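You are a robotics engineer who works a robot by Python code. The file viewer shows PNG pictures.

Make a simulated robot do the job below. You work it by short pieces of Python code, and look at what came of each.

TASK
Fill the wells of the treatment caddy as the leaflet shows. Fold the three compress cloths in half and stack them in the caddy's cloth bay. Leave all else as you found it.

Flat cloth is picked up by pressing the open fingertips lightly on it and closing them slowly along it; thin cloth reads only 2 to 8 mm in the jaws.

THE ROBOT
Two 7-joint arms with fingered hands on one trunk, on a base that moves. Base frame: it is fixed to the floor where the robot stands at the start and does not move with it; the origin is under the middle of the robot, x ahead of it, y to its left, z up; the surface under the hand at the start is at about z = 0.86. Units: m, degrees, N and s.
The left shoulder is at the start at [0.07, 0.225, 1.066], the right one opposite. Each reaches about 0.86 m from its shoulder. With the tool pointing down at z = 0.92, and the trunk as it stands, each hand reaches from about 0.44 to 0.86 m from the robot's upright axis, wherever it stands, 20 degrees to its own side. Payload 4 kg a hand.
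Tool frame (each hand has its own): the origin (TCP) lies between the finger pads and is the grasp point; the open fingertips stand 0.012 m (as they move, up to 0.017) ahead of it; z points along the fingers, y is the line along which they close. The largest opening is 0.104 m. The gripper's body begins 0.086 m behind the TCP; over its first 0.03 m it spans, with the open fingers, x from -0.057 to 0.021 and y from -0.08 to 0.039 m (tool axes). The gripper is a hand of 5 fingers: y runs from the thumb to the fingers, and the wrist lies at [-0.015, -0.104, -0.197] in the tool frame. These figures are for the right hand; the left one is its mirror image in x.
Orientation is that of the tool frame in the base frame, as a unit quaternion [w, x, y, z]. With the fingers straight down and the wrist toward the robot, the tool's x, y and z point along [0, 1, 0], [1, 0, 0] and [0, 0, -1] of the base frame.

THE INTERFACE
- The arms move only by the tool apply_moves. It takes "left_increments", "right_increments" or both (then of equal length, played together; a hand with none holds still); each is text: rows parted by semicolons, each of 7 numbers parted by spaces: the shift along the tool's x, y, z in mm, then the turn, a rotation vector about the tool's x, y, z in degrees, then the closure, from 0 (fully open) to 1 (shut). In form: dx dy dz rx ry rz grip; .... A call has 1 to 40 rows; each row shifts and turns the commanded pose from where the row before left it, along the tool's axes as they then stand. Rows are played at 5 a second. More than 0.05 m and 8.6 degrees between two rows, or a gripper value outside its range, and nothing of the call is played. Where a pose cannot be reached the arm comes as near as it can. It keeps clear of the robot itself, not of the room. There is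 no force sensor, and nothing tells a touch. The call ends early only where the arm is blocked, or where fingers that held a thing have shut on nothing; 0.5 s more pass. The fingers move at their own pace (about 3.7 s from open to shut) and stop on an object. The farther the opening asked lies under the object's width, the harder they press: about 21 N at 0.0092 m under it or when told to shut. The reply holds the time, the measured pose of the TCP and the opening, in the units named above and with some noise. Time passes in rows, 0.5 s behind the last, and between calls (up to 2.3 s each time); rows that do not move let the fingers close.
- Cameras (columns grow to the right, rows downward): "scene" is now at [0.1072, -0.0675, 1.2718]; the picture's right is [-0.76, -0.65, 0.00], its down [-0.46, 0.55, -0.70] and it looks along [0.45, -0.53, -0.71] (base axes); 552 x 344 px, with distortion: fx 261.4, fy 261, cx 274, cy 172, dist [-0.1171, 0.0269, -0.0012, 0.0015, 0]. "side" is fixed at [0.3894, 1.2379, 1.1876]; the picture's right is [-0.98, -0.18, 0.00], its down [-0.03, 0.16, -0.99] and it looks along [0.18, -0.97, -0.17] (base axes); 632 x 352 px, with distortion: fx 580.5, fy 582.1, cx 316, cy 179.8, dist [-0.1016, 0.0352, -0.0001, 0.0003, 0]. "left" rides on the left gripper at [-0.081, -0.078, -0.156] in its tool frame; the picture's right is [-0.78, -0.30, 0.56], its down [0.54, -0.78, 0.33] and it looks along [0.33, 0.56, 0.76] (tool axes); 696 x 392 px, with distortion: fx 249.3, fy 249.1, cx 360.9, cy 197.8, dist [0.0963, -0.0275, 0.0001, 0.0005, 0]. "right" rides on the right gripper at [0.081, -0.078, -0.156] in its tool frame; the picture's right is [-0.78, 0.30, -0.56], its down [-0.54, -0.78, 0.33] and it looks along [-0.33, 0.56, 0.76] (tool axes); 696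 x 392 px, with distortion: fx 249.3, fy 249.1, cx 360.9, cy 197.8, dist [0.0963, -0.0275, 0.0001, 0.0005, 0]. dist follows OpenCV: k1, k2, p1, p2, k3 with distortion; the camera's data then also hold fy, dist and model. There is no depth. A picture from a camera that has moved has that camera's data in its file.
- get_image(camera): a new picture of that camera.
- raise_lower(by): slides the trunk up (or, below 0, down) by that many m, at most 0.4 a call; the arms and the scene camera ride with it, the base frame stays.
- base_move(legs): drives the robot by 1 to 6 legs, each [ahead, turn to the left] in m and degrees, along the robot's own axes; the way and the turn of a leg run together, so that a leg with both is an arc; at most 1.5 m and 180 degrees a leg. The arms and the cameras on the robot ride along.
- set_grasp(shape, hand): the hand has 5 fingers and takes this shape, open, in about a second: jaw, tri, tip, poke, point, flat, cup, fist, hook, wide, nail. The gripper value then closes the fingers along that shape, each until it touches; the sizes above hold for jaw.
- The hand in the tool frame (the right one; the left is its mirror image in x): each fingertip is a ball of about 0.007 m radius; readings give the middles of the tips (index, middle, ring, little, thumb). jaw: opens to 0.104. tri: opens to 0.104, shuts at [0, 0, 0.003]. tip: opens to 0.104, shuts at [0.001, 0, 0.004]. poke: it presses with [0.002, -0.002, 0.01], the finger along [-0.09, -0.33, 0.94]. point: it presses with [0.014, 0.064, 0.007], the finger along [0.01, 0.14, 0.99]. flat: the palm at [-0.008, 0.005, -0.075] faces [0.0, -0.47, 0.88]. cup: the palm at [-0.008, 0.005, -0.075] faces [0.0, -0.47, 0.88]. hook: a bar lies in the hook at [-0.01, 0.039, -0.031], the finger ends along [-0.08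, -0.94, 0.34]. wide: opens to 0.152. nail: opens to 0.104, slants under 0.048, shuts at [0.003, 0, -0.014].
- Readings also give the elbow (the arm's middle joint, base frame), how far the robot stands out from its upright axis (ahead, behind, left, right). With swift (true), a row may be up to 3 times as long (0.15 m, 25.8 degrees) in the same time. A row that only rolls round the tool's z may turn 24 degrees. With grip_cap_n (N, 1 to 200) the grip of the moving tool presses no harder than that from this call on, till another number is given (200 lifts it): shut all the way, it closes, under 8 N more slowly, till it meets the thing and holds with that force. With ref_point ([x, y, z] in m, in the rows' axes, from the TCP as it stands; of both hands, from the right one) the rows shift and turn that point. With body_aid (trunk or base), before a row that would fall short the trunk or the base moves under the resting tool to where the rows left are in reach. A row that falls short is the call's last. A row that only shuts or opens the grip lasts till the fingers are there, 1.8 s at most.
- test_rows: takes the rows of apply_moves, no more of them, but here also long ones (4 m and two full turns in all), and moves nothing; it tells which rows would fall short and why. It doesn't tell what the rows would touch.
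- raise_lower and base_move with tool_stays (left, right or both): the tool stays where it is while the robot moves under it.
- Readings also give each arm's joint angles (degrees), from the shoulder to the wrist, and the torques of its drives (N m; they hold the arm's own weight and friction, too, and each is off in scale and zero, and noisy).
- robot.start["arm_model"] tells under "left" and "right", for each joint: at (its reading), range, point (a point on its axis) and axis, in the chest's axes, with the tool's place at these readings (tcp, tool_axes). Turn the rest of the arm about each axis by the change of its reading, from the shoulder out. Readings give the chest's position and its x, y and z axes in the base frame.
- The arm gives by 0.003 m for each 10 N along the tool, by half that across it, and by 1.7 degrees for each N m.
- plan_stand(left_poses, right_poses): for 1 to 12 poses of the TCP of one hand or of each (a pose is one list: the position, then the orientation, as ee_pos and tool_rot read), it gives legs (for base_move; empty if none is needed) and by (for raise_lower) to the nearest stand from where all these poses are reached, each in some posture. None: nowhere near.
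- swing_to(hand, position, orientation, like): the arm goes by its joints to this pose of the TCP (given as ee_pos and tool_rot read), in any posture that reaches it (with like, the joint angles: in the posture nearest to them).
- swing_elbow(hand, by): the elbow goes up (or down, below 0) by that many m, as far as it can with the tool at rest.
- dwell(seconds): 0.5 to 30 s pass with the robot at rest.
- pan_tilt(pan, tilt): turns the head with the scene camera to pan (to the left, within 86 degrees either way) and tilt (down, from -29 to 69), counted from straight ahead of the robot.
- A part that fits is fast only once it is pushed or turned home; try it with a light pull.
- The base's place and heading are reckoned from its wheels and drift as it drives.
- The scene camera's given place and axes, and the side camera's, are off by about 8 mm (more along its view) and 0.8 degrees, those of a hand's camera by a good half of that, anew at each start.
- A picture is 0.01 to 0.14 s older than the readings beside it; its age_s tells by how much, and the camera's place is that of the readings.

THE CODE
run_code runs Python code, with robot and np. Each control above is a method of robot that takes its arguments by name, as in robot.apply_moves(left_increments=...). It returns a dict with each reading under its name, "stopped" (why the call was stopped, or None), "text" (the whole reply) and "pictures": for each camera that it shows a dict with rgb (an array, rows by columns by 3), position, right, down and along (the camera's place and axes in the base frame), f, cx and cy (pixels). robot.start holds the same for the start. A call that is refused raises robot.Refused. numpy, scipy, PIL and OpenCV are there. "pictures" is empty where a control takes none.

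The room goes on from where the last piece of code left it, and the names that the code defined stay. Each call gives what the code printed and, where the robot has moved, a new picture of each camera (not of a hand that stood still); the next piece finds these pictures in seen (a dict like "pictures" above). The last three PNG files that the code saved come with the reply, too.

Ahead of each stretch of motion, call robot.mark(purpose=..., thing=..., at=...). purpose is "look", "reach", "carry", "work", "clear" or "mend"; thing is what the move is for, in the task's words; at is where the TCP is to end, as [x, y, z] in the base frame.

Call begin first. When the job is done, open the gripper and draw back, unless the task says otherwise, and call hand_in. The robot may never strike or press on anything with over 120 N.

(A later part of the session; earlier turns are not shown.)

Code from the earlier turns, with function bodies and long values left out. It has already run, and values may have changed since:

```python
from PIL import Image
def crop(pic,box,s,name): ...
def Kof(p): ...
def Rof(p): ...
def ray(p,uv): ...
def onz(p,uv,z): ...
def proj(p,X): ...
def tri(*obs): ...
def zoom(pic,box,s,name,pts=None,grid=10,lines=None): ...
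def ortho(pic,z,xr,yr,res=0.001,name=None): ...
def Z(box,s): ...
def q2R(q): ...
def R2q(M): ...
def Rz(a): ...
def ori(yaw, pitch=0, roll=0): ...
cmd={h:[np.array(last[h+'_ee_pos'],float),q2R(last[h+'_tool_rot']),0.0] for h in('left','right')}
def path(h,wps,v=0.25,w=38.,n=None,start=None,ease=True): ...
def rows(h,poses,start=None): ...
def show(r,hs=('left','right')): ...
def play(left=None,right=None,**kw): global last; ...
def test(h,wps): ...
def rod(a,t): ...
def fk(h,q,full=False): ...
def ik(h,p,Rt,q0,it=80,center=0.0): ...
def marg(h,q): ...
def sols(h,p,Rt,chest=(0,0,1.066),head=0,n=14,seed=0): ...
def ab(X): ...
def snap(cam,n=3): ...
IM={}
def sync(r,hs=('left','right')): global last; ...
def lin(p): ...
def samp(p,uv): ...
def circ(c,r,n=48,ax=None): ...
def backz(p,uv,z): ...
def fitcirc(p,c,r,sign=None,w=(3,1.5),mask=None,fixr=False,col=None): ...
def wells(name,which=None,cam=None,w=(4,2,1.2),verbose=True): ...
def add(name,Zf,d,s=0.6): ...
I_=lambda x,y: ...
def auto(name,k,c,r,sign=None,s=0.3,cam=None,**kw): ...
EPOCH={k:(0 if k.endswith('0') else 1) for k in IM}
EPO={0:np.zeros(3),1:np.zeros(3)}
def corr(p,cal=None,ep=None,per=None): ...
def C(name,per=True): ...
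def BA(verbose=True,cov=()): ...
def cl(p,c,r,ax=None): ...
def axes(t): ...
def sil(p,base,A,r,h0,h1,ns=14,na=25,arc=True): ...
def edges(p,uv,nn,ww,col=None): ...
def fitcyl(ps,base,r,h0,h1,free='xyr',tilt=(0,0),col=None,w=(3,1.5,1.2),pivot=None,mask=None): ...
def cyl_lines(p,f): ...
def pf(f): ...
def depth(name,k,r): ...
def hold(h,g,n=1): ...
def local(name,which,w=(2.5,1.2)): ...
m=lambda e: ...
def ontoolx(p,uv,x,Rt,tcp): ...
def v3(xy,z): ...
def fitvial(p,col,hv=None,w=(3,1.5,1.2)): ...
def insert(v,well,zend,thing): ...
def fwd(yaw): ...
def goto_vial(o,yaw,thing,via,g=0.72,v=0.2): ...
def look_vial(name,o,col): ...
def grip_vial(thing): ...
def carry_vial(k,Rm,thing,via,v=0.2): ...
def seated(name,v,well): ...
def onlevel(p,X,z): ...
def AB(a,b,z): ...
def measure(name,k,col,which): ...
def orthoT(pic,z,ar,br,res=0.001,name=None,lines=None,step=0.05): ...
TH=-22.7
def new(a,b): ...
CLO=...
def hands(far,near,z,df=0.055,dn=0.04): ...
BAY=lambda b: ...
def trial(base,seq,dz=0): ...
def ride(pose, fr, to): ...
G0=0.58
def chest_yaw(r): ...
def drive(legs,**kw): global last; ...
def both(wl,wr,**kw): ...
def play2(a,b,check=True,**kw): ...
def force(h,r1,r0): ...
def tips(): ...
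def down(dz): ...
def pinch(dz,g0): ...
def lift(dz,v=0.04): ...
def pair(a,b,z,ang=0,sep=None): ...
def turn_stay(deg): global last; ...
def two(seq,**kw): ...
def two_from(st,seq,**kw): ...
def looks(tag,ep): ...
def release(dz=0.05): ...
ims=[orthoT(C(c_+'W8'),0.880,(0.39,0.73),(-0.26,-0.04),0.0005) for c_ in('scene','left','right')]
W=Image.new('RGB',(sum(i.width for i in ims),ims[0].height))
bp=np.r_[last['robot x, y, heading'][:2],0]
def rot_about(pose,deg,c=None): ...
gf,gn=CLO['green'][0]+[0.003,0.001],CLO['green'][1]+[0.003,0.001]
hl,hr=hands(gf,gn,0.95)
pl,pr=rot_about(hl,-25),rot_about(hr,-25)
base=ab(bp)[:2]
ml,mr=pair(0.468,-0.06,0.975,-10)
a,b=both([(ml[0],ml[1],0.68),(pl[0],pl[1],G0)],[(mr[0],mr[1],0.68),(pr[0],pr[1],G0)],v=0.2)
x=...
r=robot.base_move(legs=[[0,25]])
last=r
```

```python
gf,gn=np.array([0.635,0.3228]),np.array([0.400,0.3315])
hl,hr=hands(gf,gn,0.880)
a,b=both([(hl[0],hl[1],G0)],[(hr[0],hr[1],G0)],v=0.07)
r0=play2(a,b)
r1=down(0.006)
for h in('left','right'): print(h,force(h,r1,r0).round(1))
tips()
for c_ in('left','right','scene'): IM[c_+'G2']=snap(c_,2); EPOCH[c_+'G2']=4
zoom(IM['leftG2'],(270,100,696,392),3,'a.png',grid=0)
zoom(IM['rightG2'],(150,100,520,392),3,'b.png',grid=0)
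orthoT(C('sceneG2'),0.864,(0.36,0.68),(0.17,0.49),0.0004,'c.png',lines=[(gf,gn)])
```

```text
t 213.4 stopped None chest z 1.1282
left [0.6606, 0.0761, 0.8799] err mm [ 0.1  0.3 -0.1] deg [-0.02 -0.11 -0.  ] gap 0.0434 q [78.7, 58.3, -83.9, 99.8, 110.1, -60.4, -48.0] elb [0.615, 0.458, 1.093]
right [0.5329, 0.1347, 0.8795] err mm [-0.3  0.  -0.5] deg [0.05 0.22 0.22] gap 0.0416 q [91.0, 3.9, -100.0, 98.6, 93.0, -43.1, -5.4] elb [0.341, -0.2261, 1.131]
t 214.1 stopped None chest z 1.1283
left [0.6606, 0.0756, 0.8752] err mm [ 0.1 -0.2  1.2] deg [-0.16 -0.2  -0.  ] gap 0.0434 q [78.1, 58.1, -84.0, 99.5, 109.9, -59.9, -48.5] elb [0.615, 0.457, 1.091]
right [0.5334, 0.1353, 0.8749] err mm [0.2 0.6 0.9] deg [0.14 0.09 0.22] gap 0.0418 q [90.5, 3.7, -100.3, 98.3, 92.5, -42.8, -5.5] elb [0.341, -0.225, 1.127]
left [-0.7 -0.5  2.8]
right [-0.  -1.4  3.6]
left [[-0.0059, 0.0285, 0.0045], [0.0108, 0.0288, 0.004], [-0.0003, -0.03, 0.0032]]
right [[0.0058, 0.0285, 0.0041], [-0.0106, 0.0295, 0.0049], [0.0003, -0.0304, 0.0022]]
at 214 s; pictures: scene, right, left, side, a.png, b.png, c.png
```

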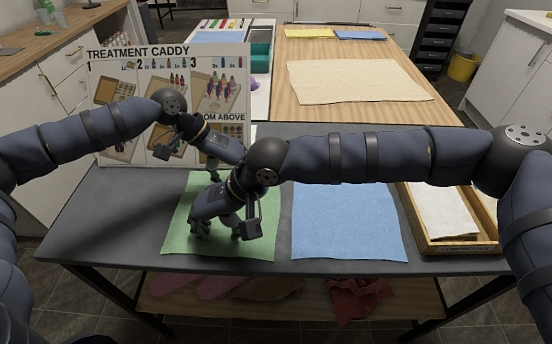

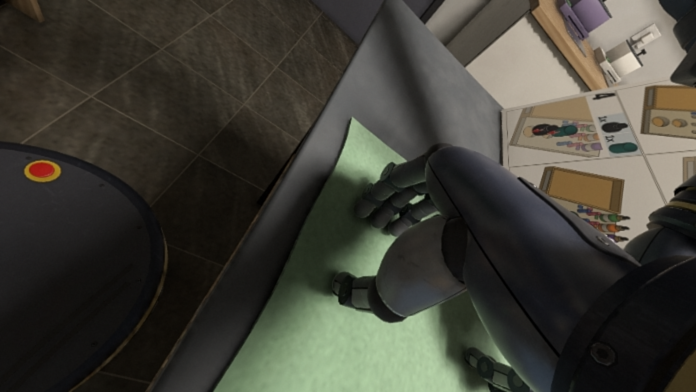

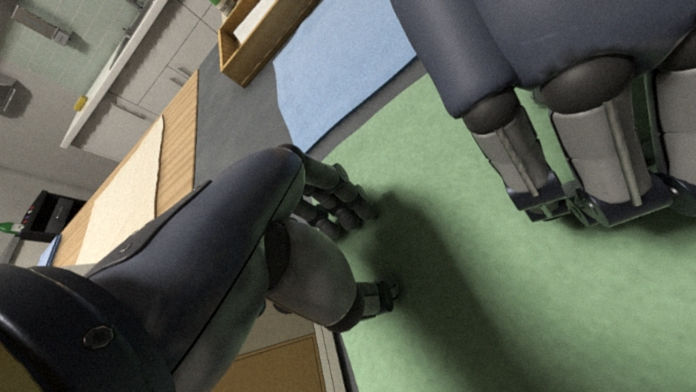

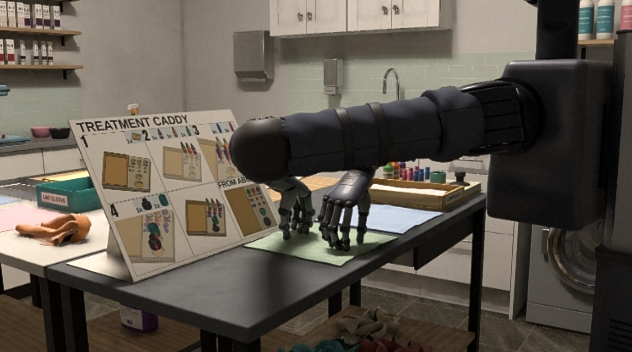

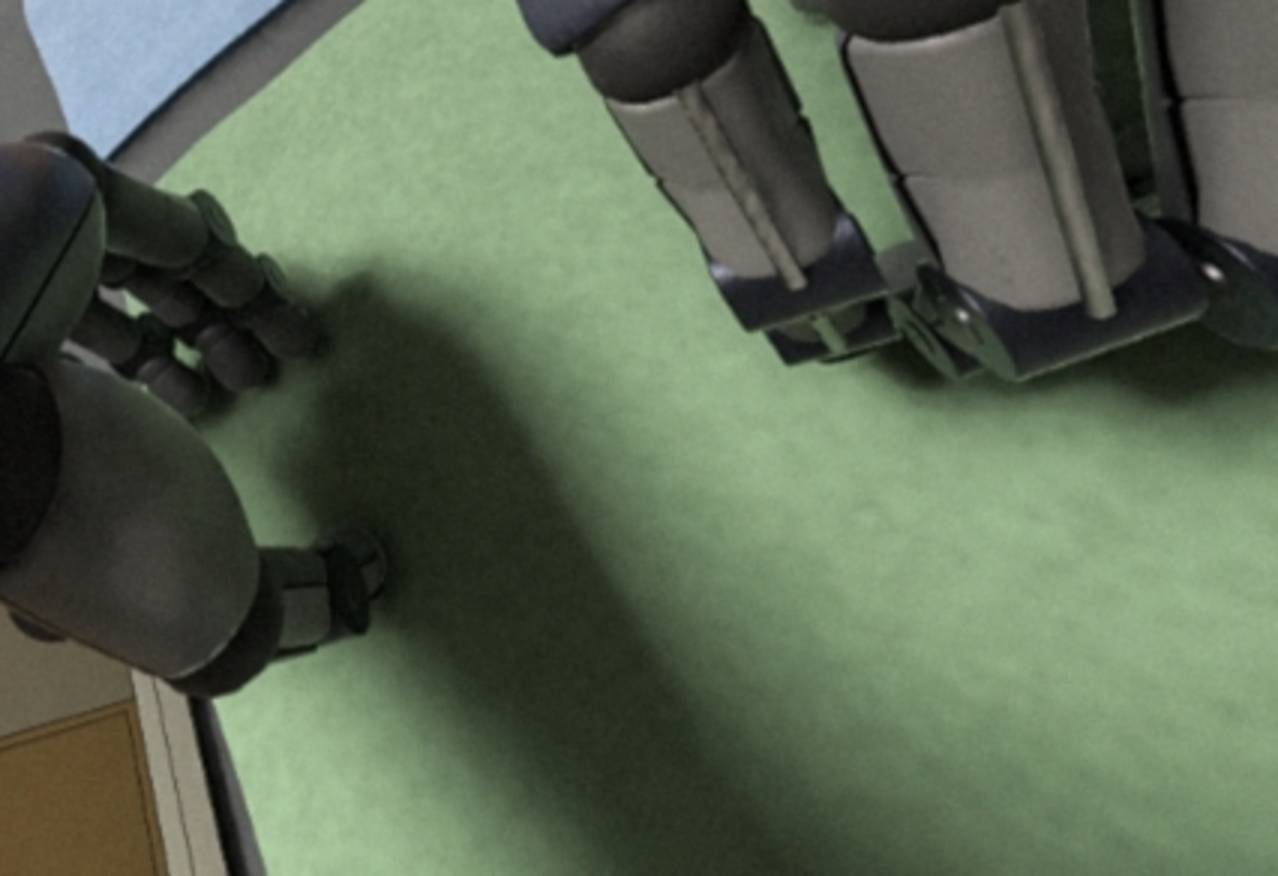

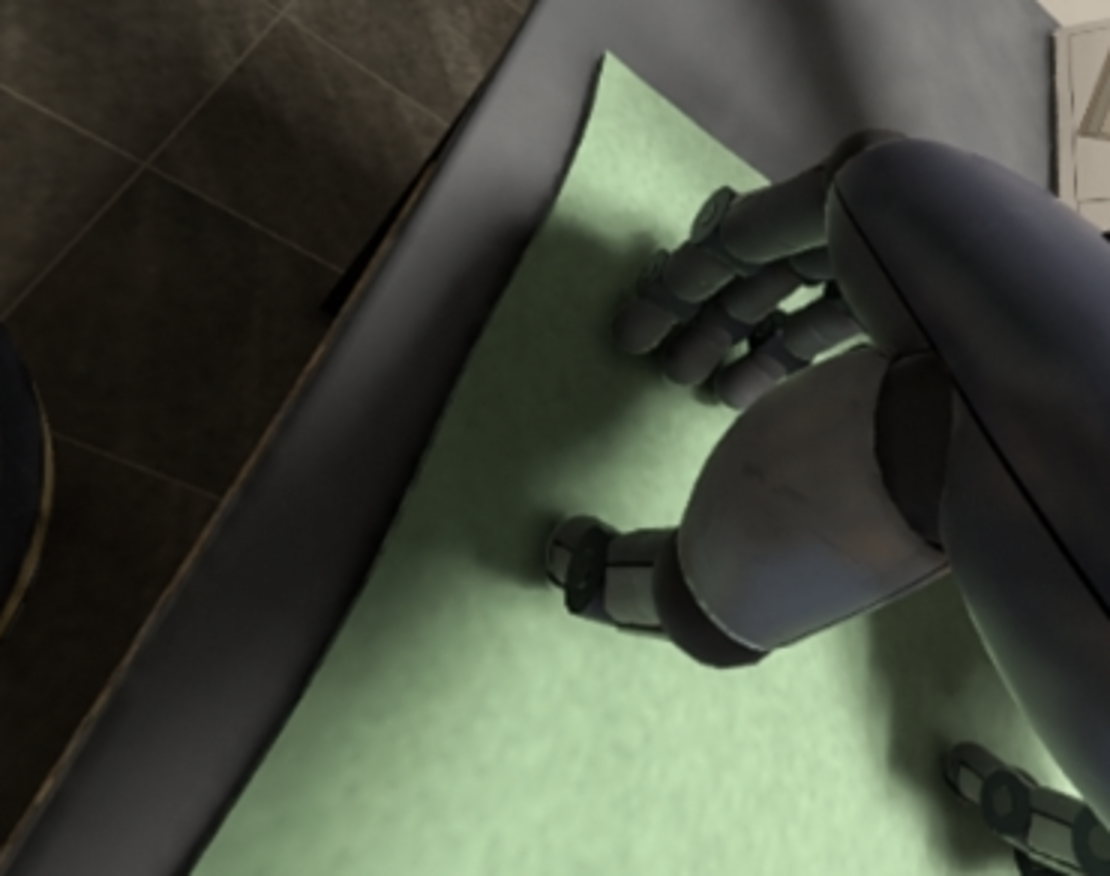

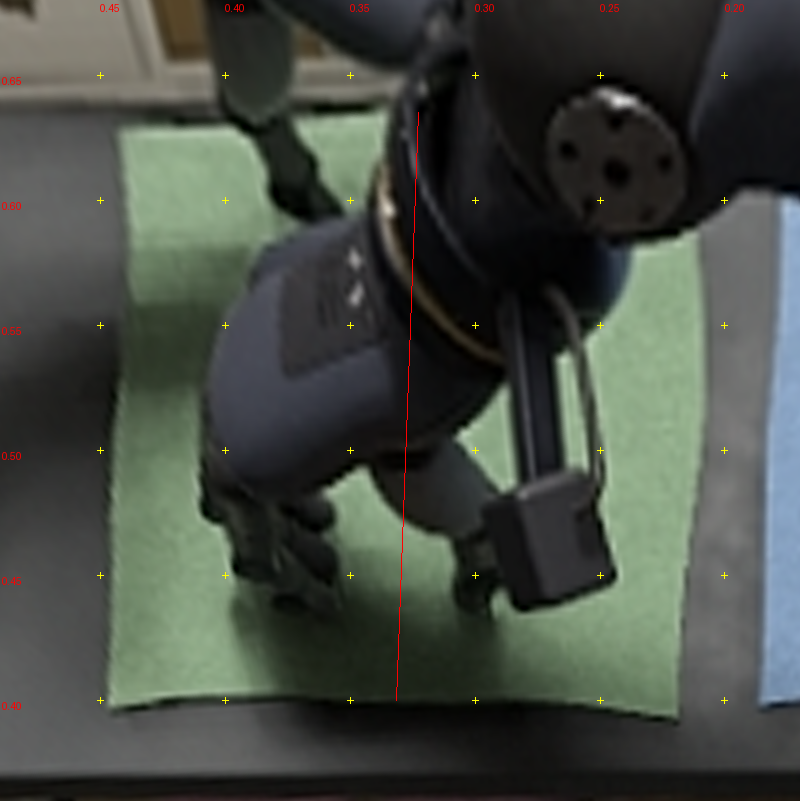

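```python
robot.mark(purpose='work',thing='green compress cloth: pinch its middle line and lift it so that it folds in half',at=list(cmd['right'][0]+[0,0,0.137]))
r=pinch(0.0012,G0)
tips()
for c_ in('left','right','scene'): IM[c_+'G3']=snap(c_,2); EPOCH[c_+'G3']=4
zoom(IM['leftG3'],(270,100,696,392),3,'a.png',grid=0)
zoom(IM['rightG3'],(150,100,520,392),3,'b.png',grid=0)
orthoT(C('sceneG3'),0.864,(0.36,0.68),(0.17,0.49),0.0004,'c.png',lines=[(gf,gn)])
```

```text
t 217.2 stopped None chest z 1.1282
left [0.6599, 0.0756, 0.874] err mm [-0.6 -0.2  1.2] deg [-0.16 -0.2  -0.  ] gap 0.0118 q [77.9, 58.1, -84.0, 99.6, 109.8, -59.7, -48.5] elb [0.615, 0.457, 1.09]
right [0.5337, 0.1361, 0.8751] err mm [0.5 1.4 2.3] deg [ 0.34 -0.07  0.11] gap 0.013 q [90.4, 3.7, -100.3, 98.3, 92.4, -42.6, -5.4] elb [0.341, -0.225, 1.127]
left [[-0.0054, 0.0107, 0.0033], [0.0107, 0.0122, 0.0026], [-0.0013, -0.0051, -0.0002]]
right [[0.0052, 0.0134, 0.0029], [-0.0104, 0.0114, 0.003], [0.0013, -0.0045, -0.0001]]
at 217 s; pictures: scene, right, left, side, a.png, b.png, c.png
```

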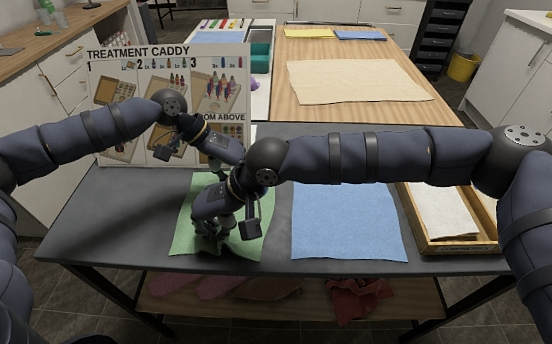

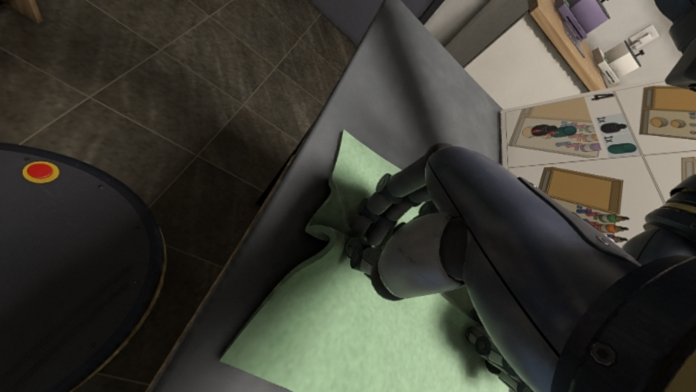

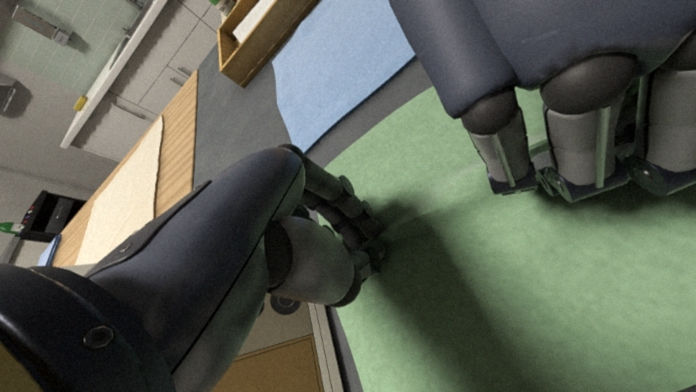

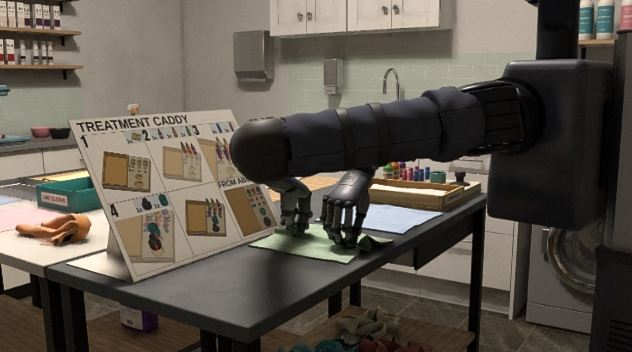

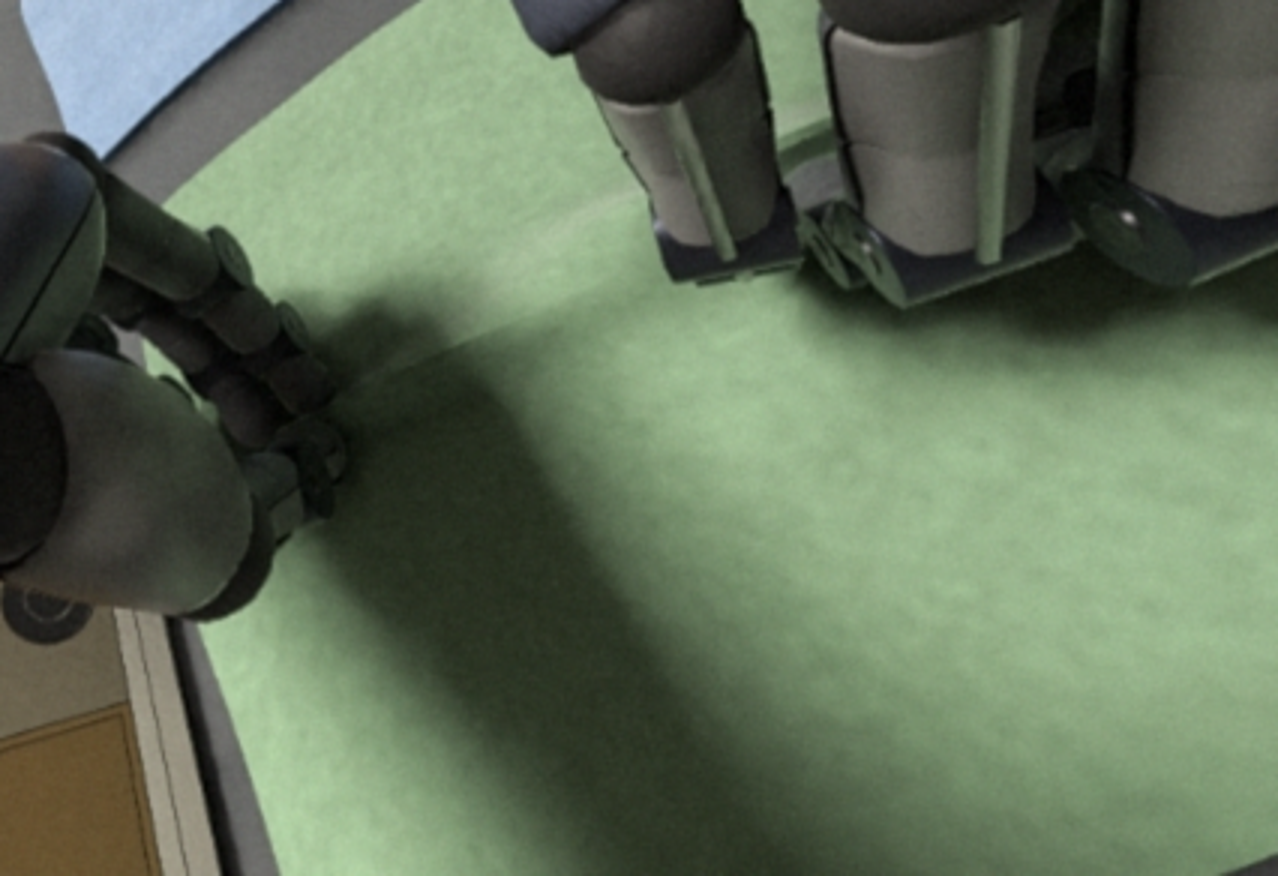

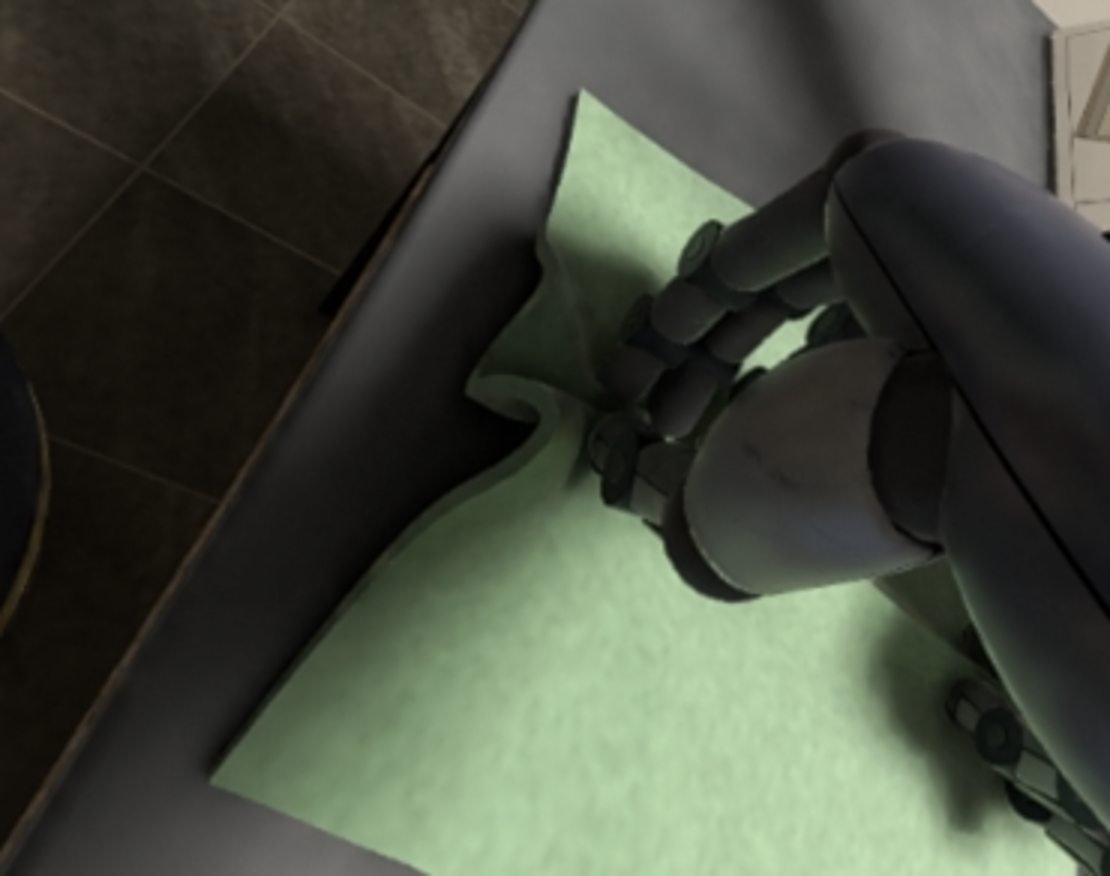

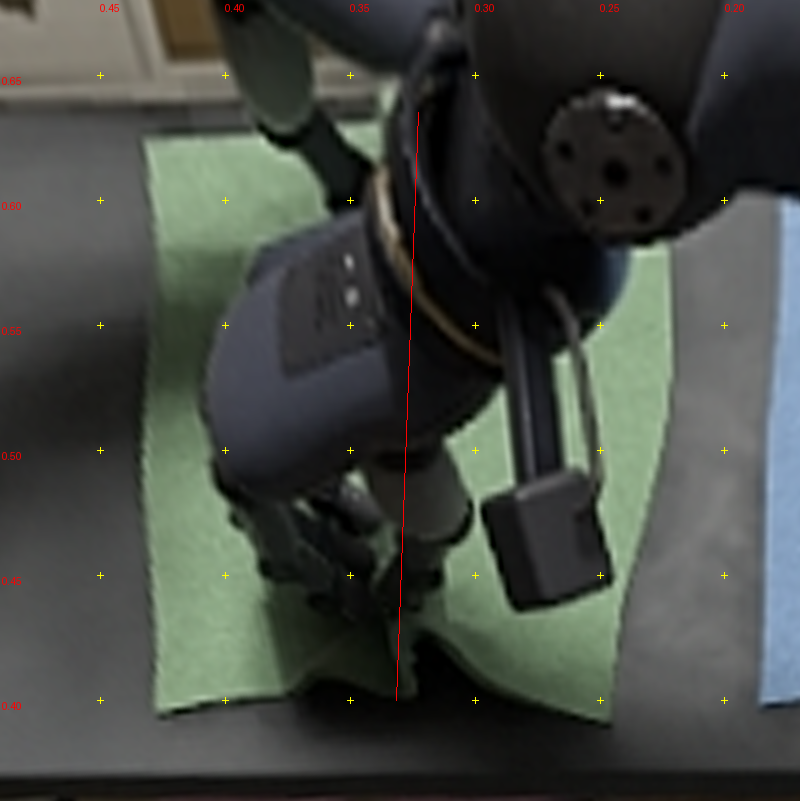

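```python
print([k for k in IM if 'W' in k or 'G' in k])
IM['rightG3']=snap('right',6); IM['sceneG3']=snap('scene',6); IM['sideG3']=snap('side',6)
def bright(pic,g=0.6):
    p=dict(pic); p['rgb']=(255*(pic['rgb']/255.)**g).astype('u1'); return p
zoom(bright(IM['rightG3']),(270,150,420,300),7,'a.png',grid=0)
zoom(bright(IM['sceneG3']),(160,190,280,275),10,'b.png',grid=0)
zoom(bright(IM['sideG3']),(240,190,410,275),8,'c.png',grid=0)
```

```text
['leftW0', 'rightW0', 'sceneW0', 'leftW1', 'rightW1', 'leftW2', 'rightW2', 'sceneW2', 'sideW2', 'leftW3', 'rightW3', 'sceneW3', 'sideW3', 'leftW4', 'rightW4', 'sceneW4', 'sideW4', 'leftW5', 'rightW5', 'sceneW5', 'leftW6', 'rightW6', 'sceneW6', 'sideW6', 'leftW6b', 'rightW6b', 'sceneW6b', 'sideW6b', 'leftW7', 'rightW7', 'sceneW7', 'sideW7', 'leftW8', 'rightW8', 'sceneW8', 'sideW8', 'sW8', 'leftG1', 'rightG1', 'sceneG1', 'sideG1', 'leftG2', 'rightG2', 'sceneG2', 'leftG3', 'rightG3', 'sceneG3']
at 217 s; pictures: a.png, b.png, c.png
```

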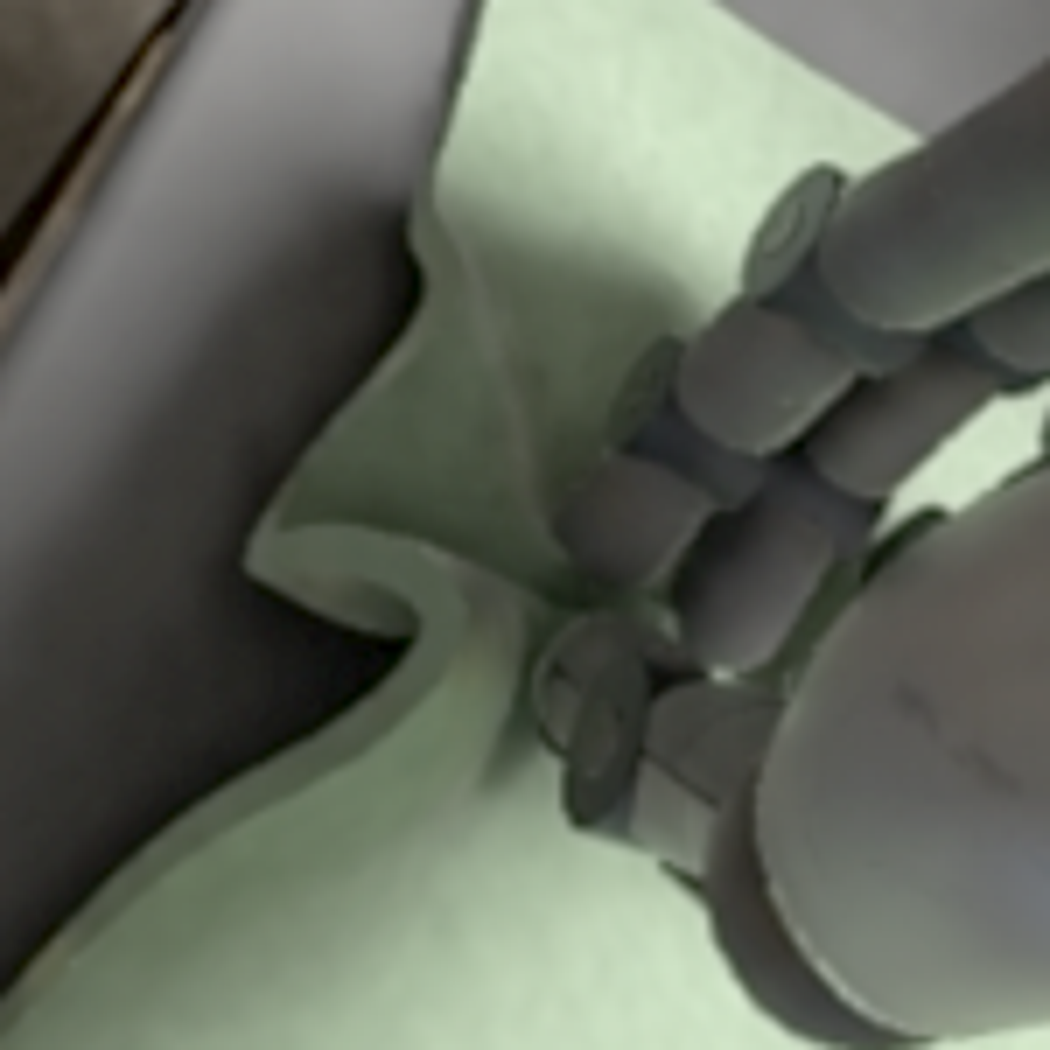

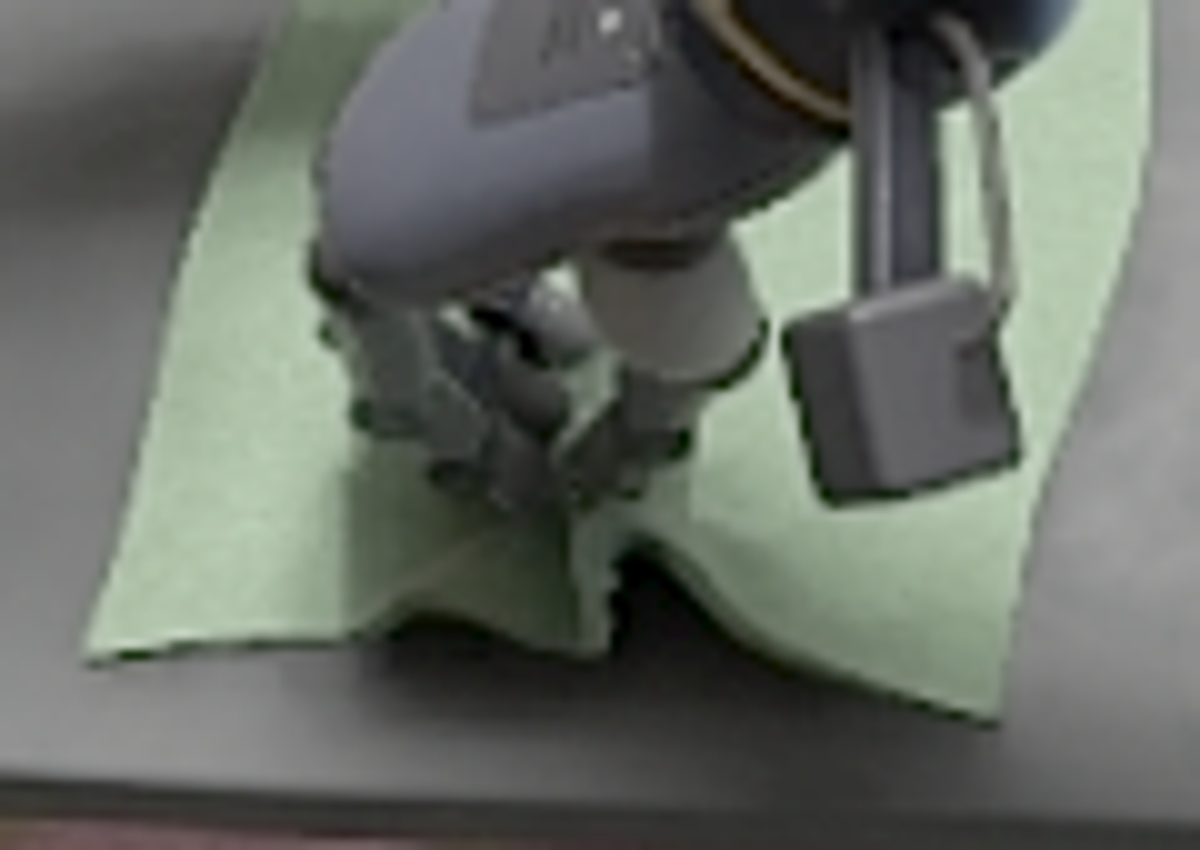

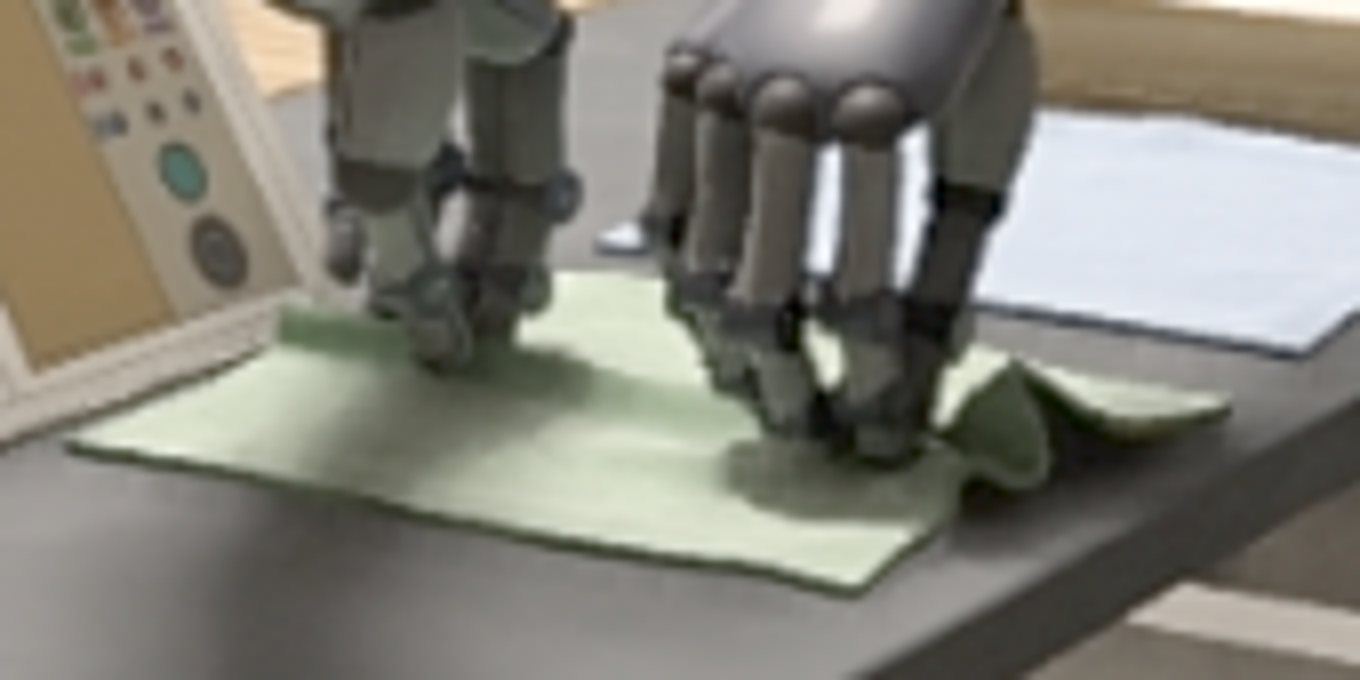

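```python
ims=[]
for k in('rightW1','rightW2','rightW3','rightW4'):
    ims.append(Image.fromarray(bright(IM[k],0.8)['rgb']).crop((200,100,450,392)).resize((500,584),Image.BICUBIC))
W=Image.new('RGB',(1000,1168))
for i,im in enumerate(ims): W.paste(im,(500*(i%2),584*(i//2)))
W.save('a.png')
for k in('rightW1','rightW2','rightW3','rightW4'): print(k,IM[k]['position'])
```

```text
rightW1 [0.5274 0.3388 1.0362]
rightW2 [0.5261 0.3382 1.0308]
rightW3 [0.5269 0.3386 1.0699]
rightW4 [0.5272 0.3389 1.1662]
at 217 s; pictures: a.png
```

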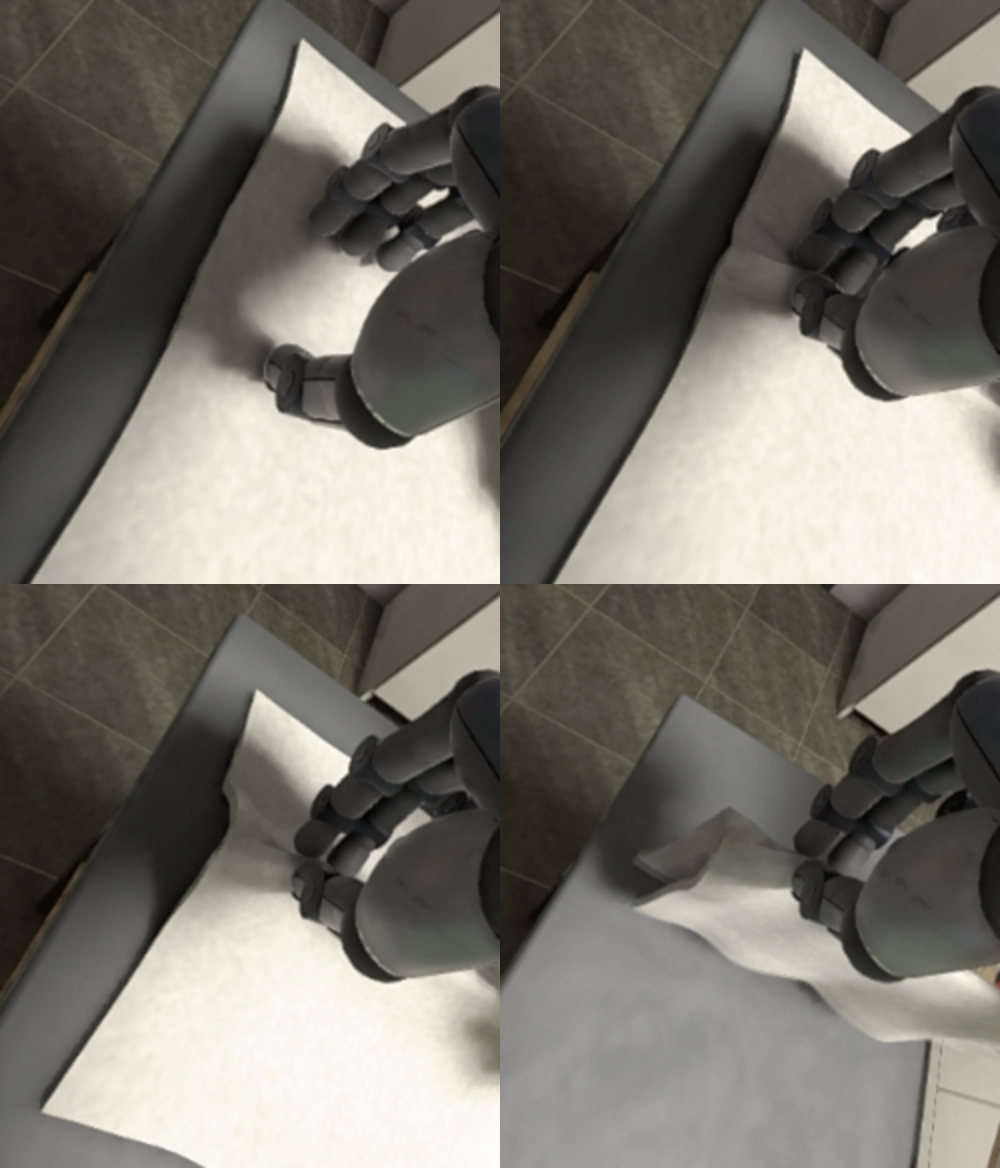

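```python
r=lift(0.04,0.03)
for c_ in('left','right','scene','side'): IM[c_+'G4']=snap(c_,4); EPOCH[c_+'G4']=4
zoom(bright(IM['rightG4']),(240,130,440,330),5,'a.png',grid=0)
zoom(bright(IM['sceneG4']),(160,180,280,275),10,'b.png',grid=0)
zoom(bright(IM['sideG4']),(240,180,410,275),8,'c.png',grid=0)
```

```text
t 219.3 stopped stopped in row 7 (right hand): the held thing left the tool; the commanded pose is now the measured one chest z 1.1282
left [0.6607, 0.0764, 0.9127] err mm [ 0.2  0.6 -0.1] deg [-0.02 -0.11 -0.  ] gap 0.0046 q [81.2, 58.5, -81.6, 100.4, 111.2, -64.1, -45.8] elb [0.616, 0.459, 1.102]
right [0.5334, 0.1354, 0.9128] err mm [ 0.2  0.7 -0. ] deg [0.05 0.22 0.22] gap 0.0 q [93.4, 4.2, -96.5, 99.2, 95.7, -46.4, -5.3] elb [0.339, -0.227, 1.145]
time_s: 219.3
left_ee_pos: [0.6607, 0.0764, 0.9127]
left_tool_rot: [0.0, 0.977, -0.215, 0.001]
left_finger_gap: 0.0046
left_shape: jaw
left_fingertips: [[-0.0059, 0.0103, 0.0031], [0.0113, 0.0103, 0.0043], [0.0282, 0.0044, 0.0006], [0.0418, 0.0061, -0.0117], [-0.0016, -0.0056, 0.0012]]
left_joint angles: [81.2, 58.5, -81.6, 100.4, 111.2, -64.1, -45.8]
left_joint torques: [12.1, 0.6, 6.07, 0.47, 0.34, 0.44, -0.03]
left_elbow: [0.616, 0.459, 1.102]
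right_ee_pos: [0.5334, 0.1354, 0.9128]
right_tool_rot: [-0.002, 0.213, 0.977, 0.0]
right_finger_gap: 0.0
right_shape: jaw
right_fingertips: [[0.0056, 0.0061, 0.0038], [-0.0116, 0.004, 0.0032], [-0.0285, 0.0031, 0.0022], [-0.0424, 0.0051, -0.0118], [-0.0015, -0.0023, 0.0021]]
right_joint angles: [93.4, 4.2, -96.5, 99.2, 95.7, -46.4, -5.3]
right_joint torques: [14.94, 1.42, 8.83, 1.1, 0.02, 0.61, 0.15]
right_elbow: [0.339, -0.227, 1.145]
left joints allow a turn about the tool's z of: [140.0, -100.0]
right joints allow a turn about the tool's z of: [110.0, -80.0]
trunk travel left (down, up): [-0.623, 0.317]
robot x, y, heading: [0.1307, 0.1834, -33.2]
stands out: [0.57, 0.27, 0.57, 0.31]
chest position: [0.1296, 0.1833, 1.1282]
chest axes: [[0.838, -0.5457, -0.0002], [0.5457, 0.838, -0.0002], [0.0003, 0.0001, 1.0]]
head pan, tilt: [12.0, 46.0]
stopped in row 7 (right hand): the held thing left the tool; the commanded pose is now the measured one
at 219 s; pictures: scene, right, left, side, a.png, b.png, c.png
```

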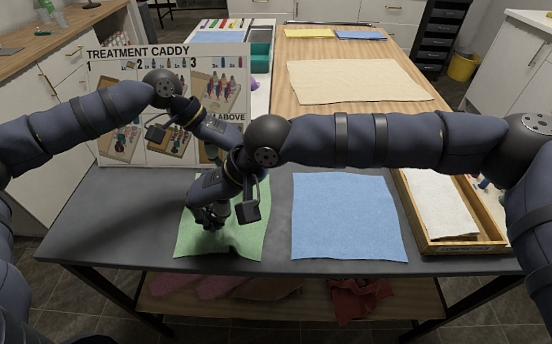

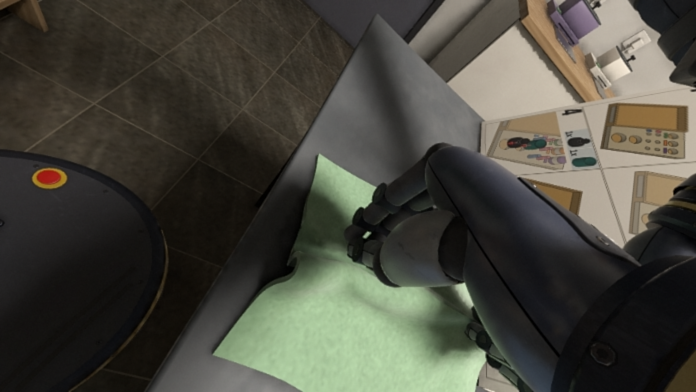

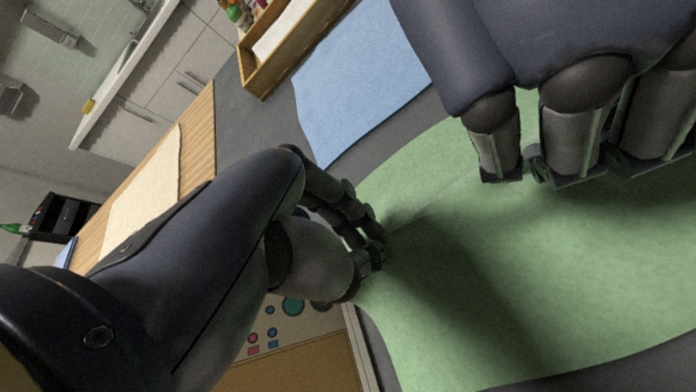

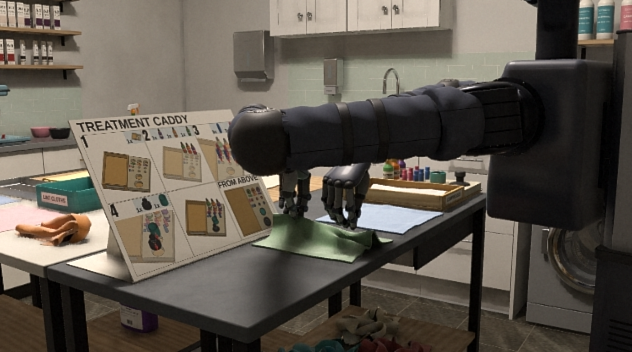

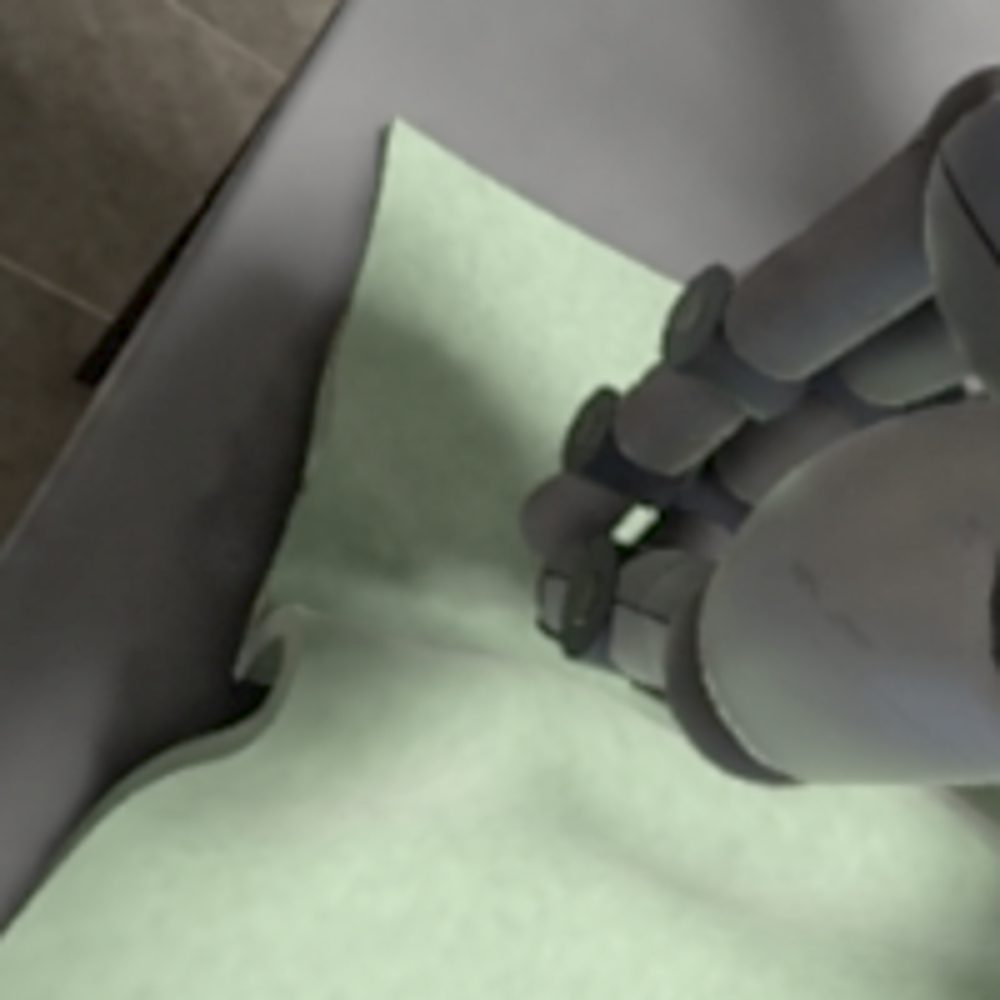

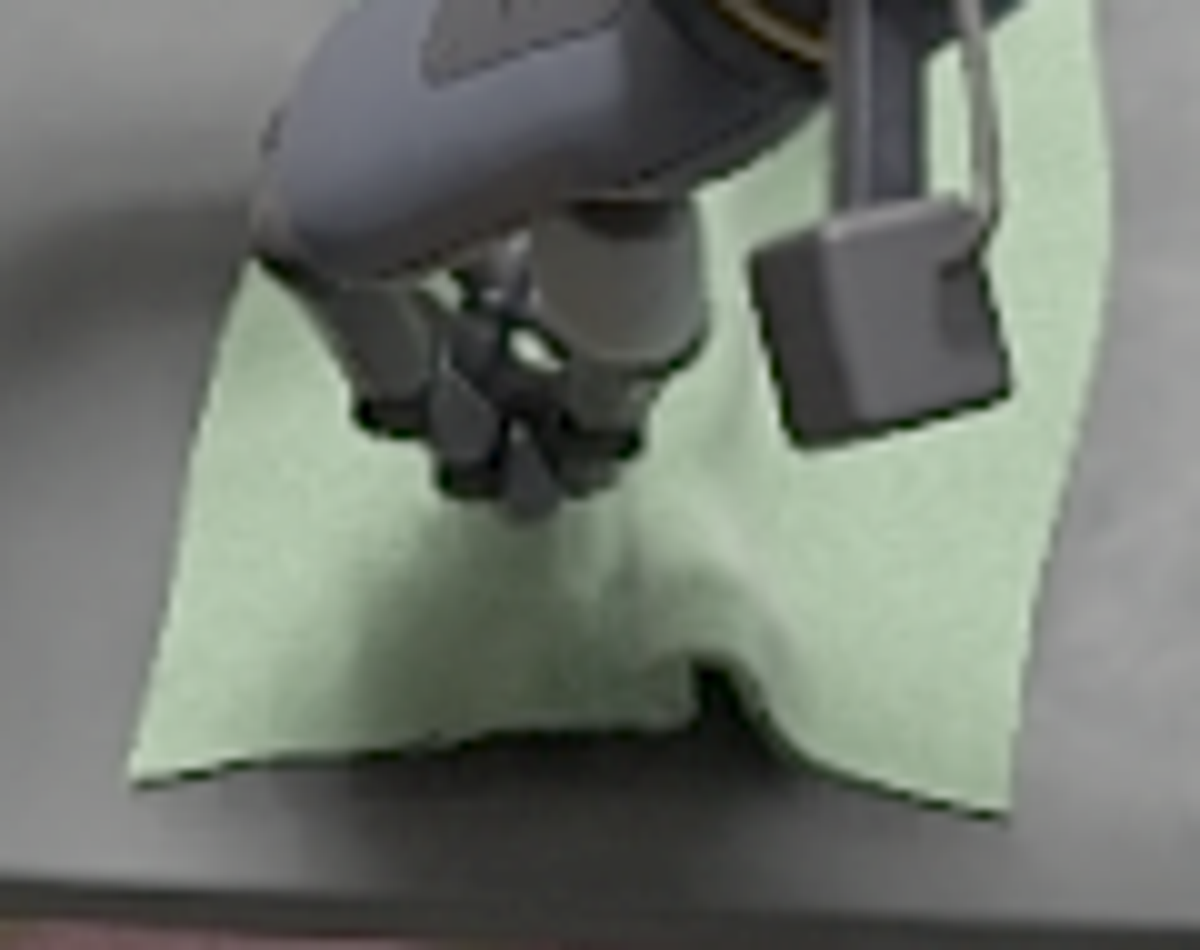

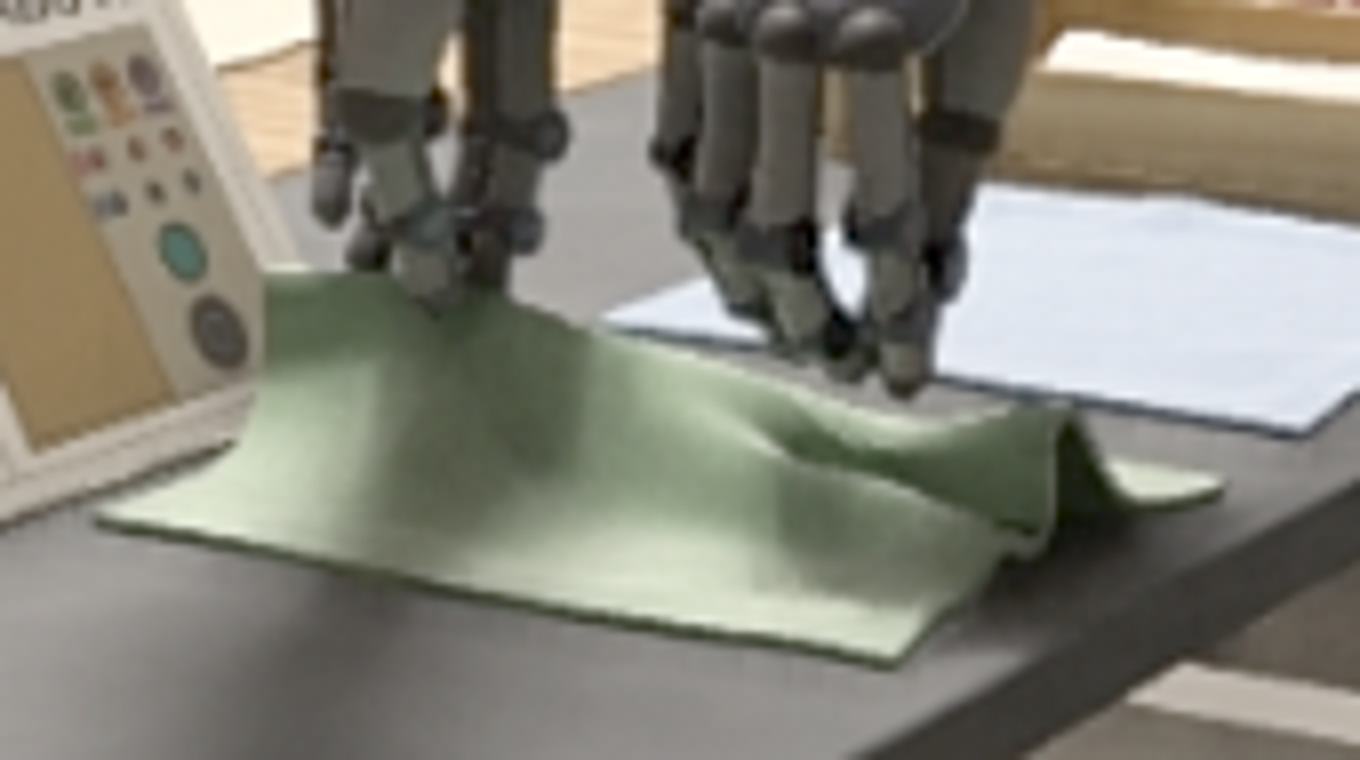

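```python
ims=[orthoT(bright(C(c_+'G4'),0.8),0.864,(0.37,0.66),(0.19,0.46),0.0005) for c_ in('scene','right')]
W=Image.new('RGB',(sum(i.width for i in ims),ims[0].height)); x=0
for i in ims: W.paste(i,(x,0)); x+=i.width
W.save('a.png')
zoom(bright(IM['leftG4'],0.7),(270,100,696,392),3,'b.png',grid=0)
def zp(box,s,u,v): return (box[0]+(u+.5)/s-.5,box[1]+(v+.5)/s-.5)
bR,bS,bD=(240,130),(160,180),(240,180)
P={'NL':(zp(bR,5,397,118),zp(bS,10,130,780),zp(bD,8,897,660)),'crest':(zp(bR,5,287,625),zp(bS,10,715,655),zp(bD,8,1065,405)),'valley':(zp(bR,5,238,675),zp(bS,10,690,722),zp(bD,8,1040,545)),'NR':((213,355),zp(bS,10,1008,818),zp(bD,8,1222,485))}
def tri3(obs):
    from scipy.optimize import least_squares
    f=lambda X:np.concatenate([proj(C(n),X[None])[0]-np.array(uv) for n,uv in obs])
    s=least_squares(f,AB(0.42,0.33,0.87)); return s.x,np.abs(s.fun).max()
for k,(r_,s_,d_) in P.items():
    X,e=tri3([('rightG4',r_),('sceneG4',s_),('sideG4',d_)]); X2,e2=tri3([('rightG4',r_),('sceneG4',s_)])
    print(k,ab(X).round(4),round(e,1),ab(X2).round(4),round(e2,1))
```

```text
NL [0.3903 0.4172 0.8659] 1.8 [0.3909 0.4169 0.8672] 0.8
crest [0.4048 0.307  0.8992] 4.9 [0.4002 0.3023 0.9161] 4.0
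valley [0.4105 0.3091 0.8618] 1.3 [0.4113 0.3096 0.8602] 0.4
NR [0.3931 0.2445 0.8634] 1.7 [0.3941 0.2442 0.8587] 0.1
at 219 s; pictures: a.png, b.png
```

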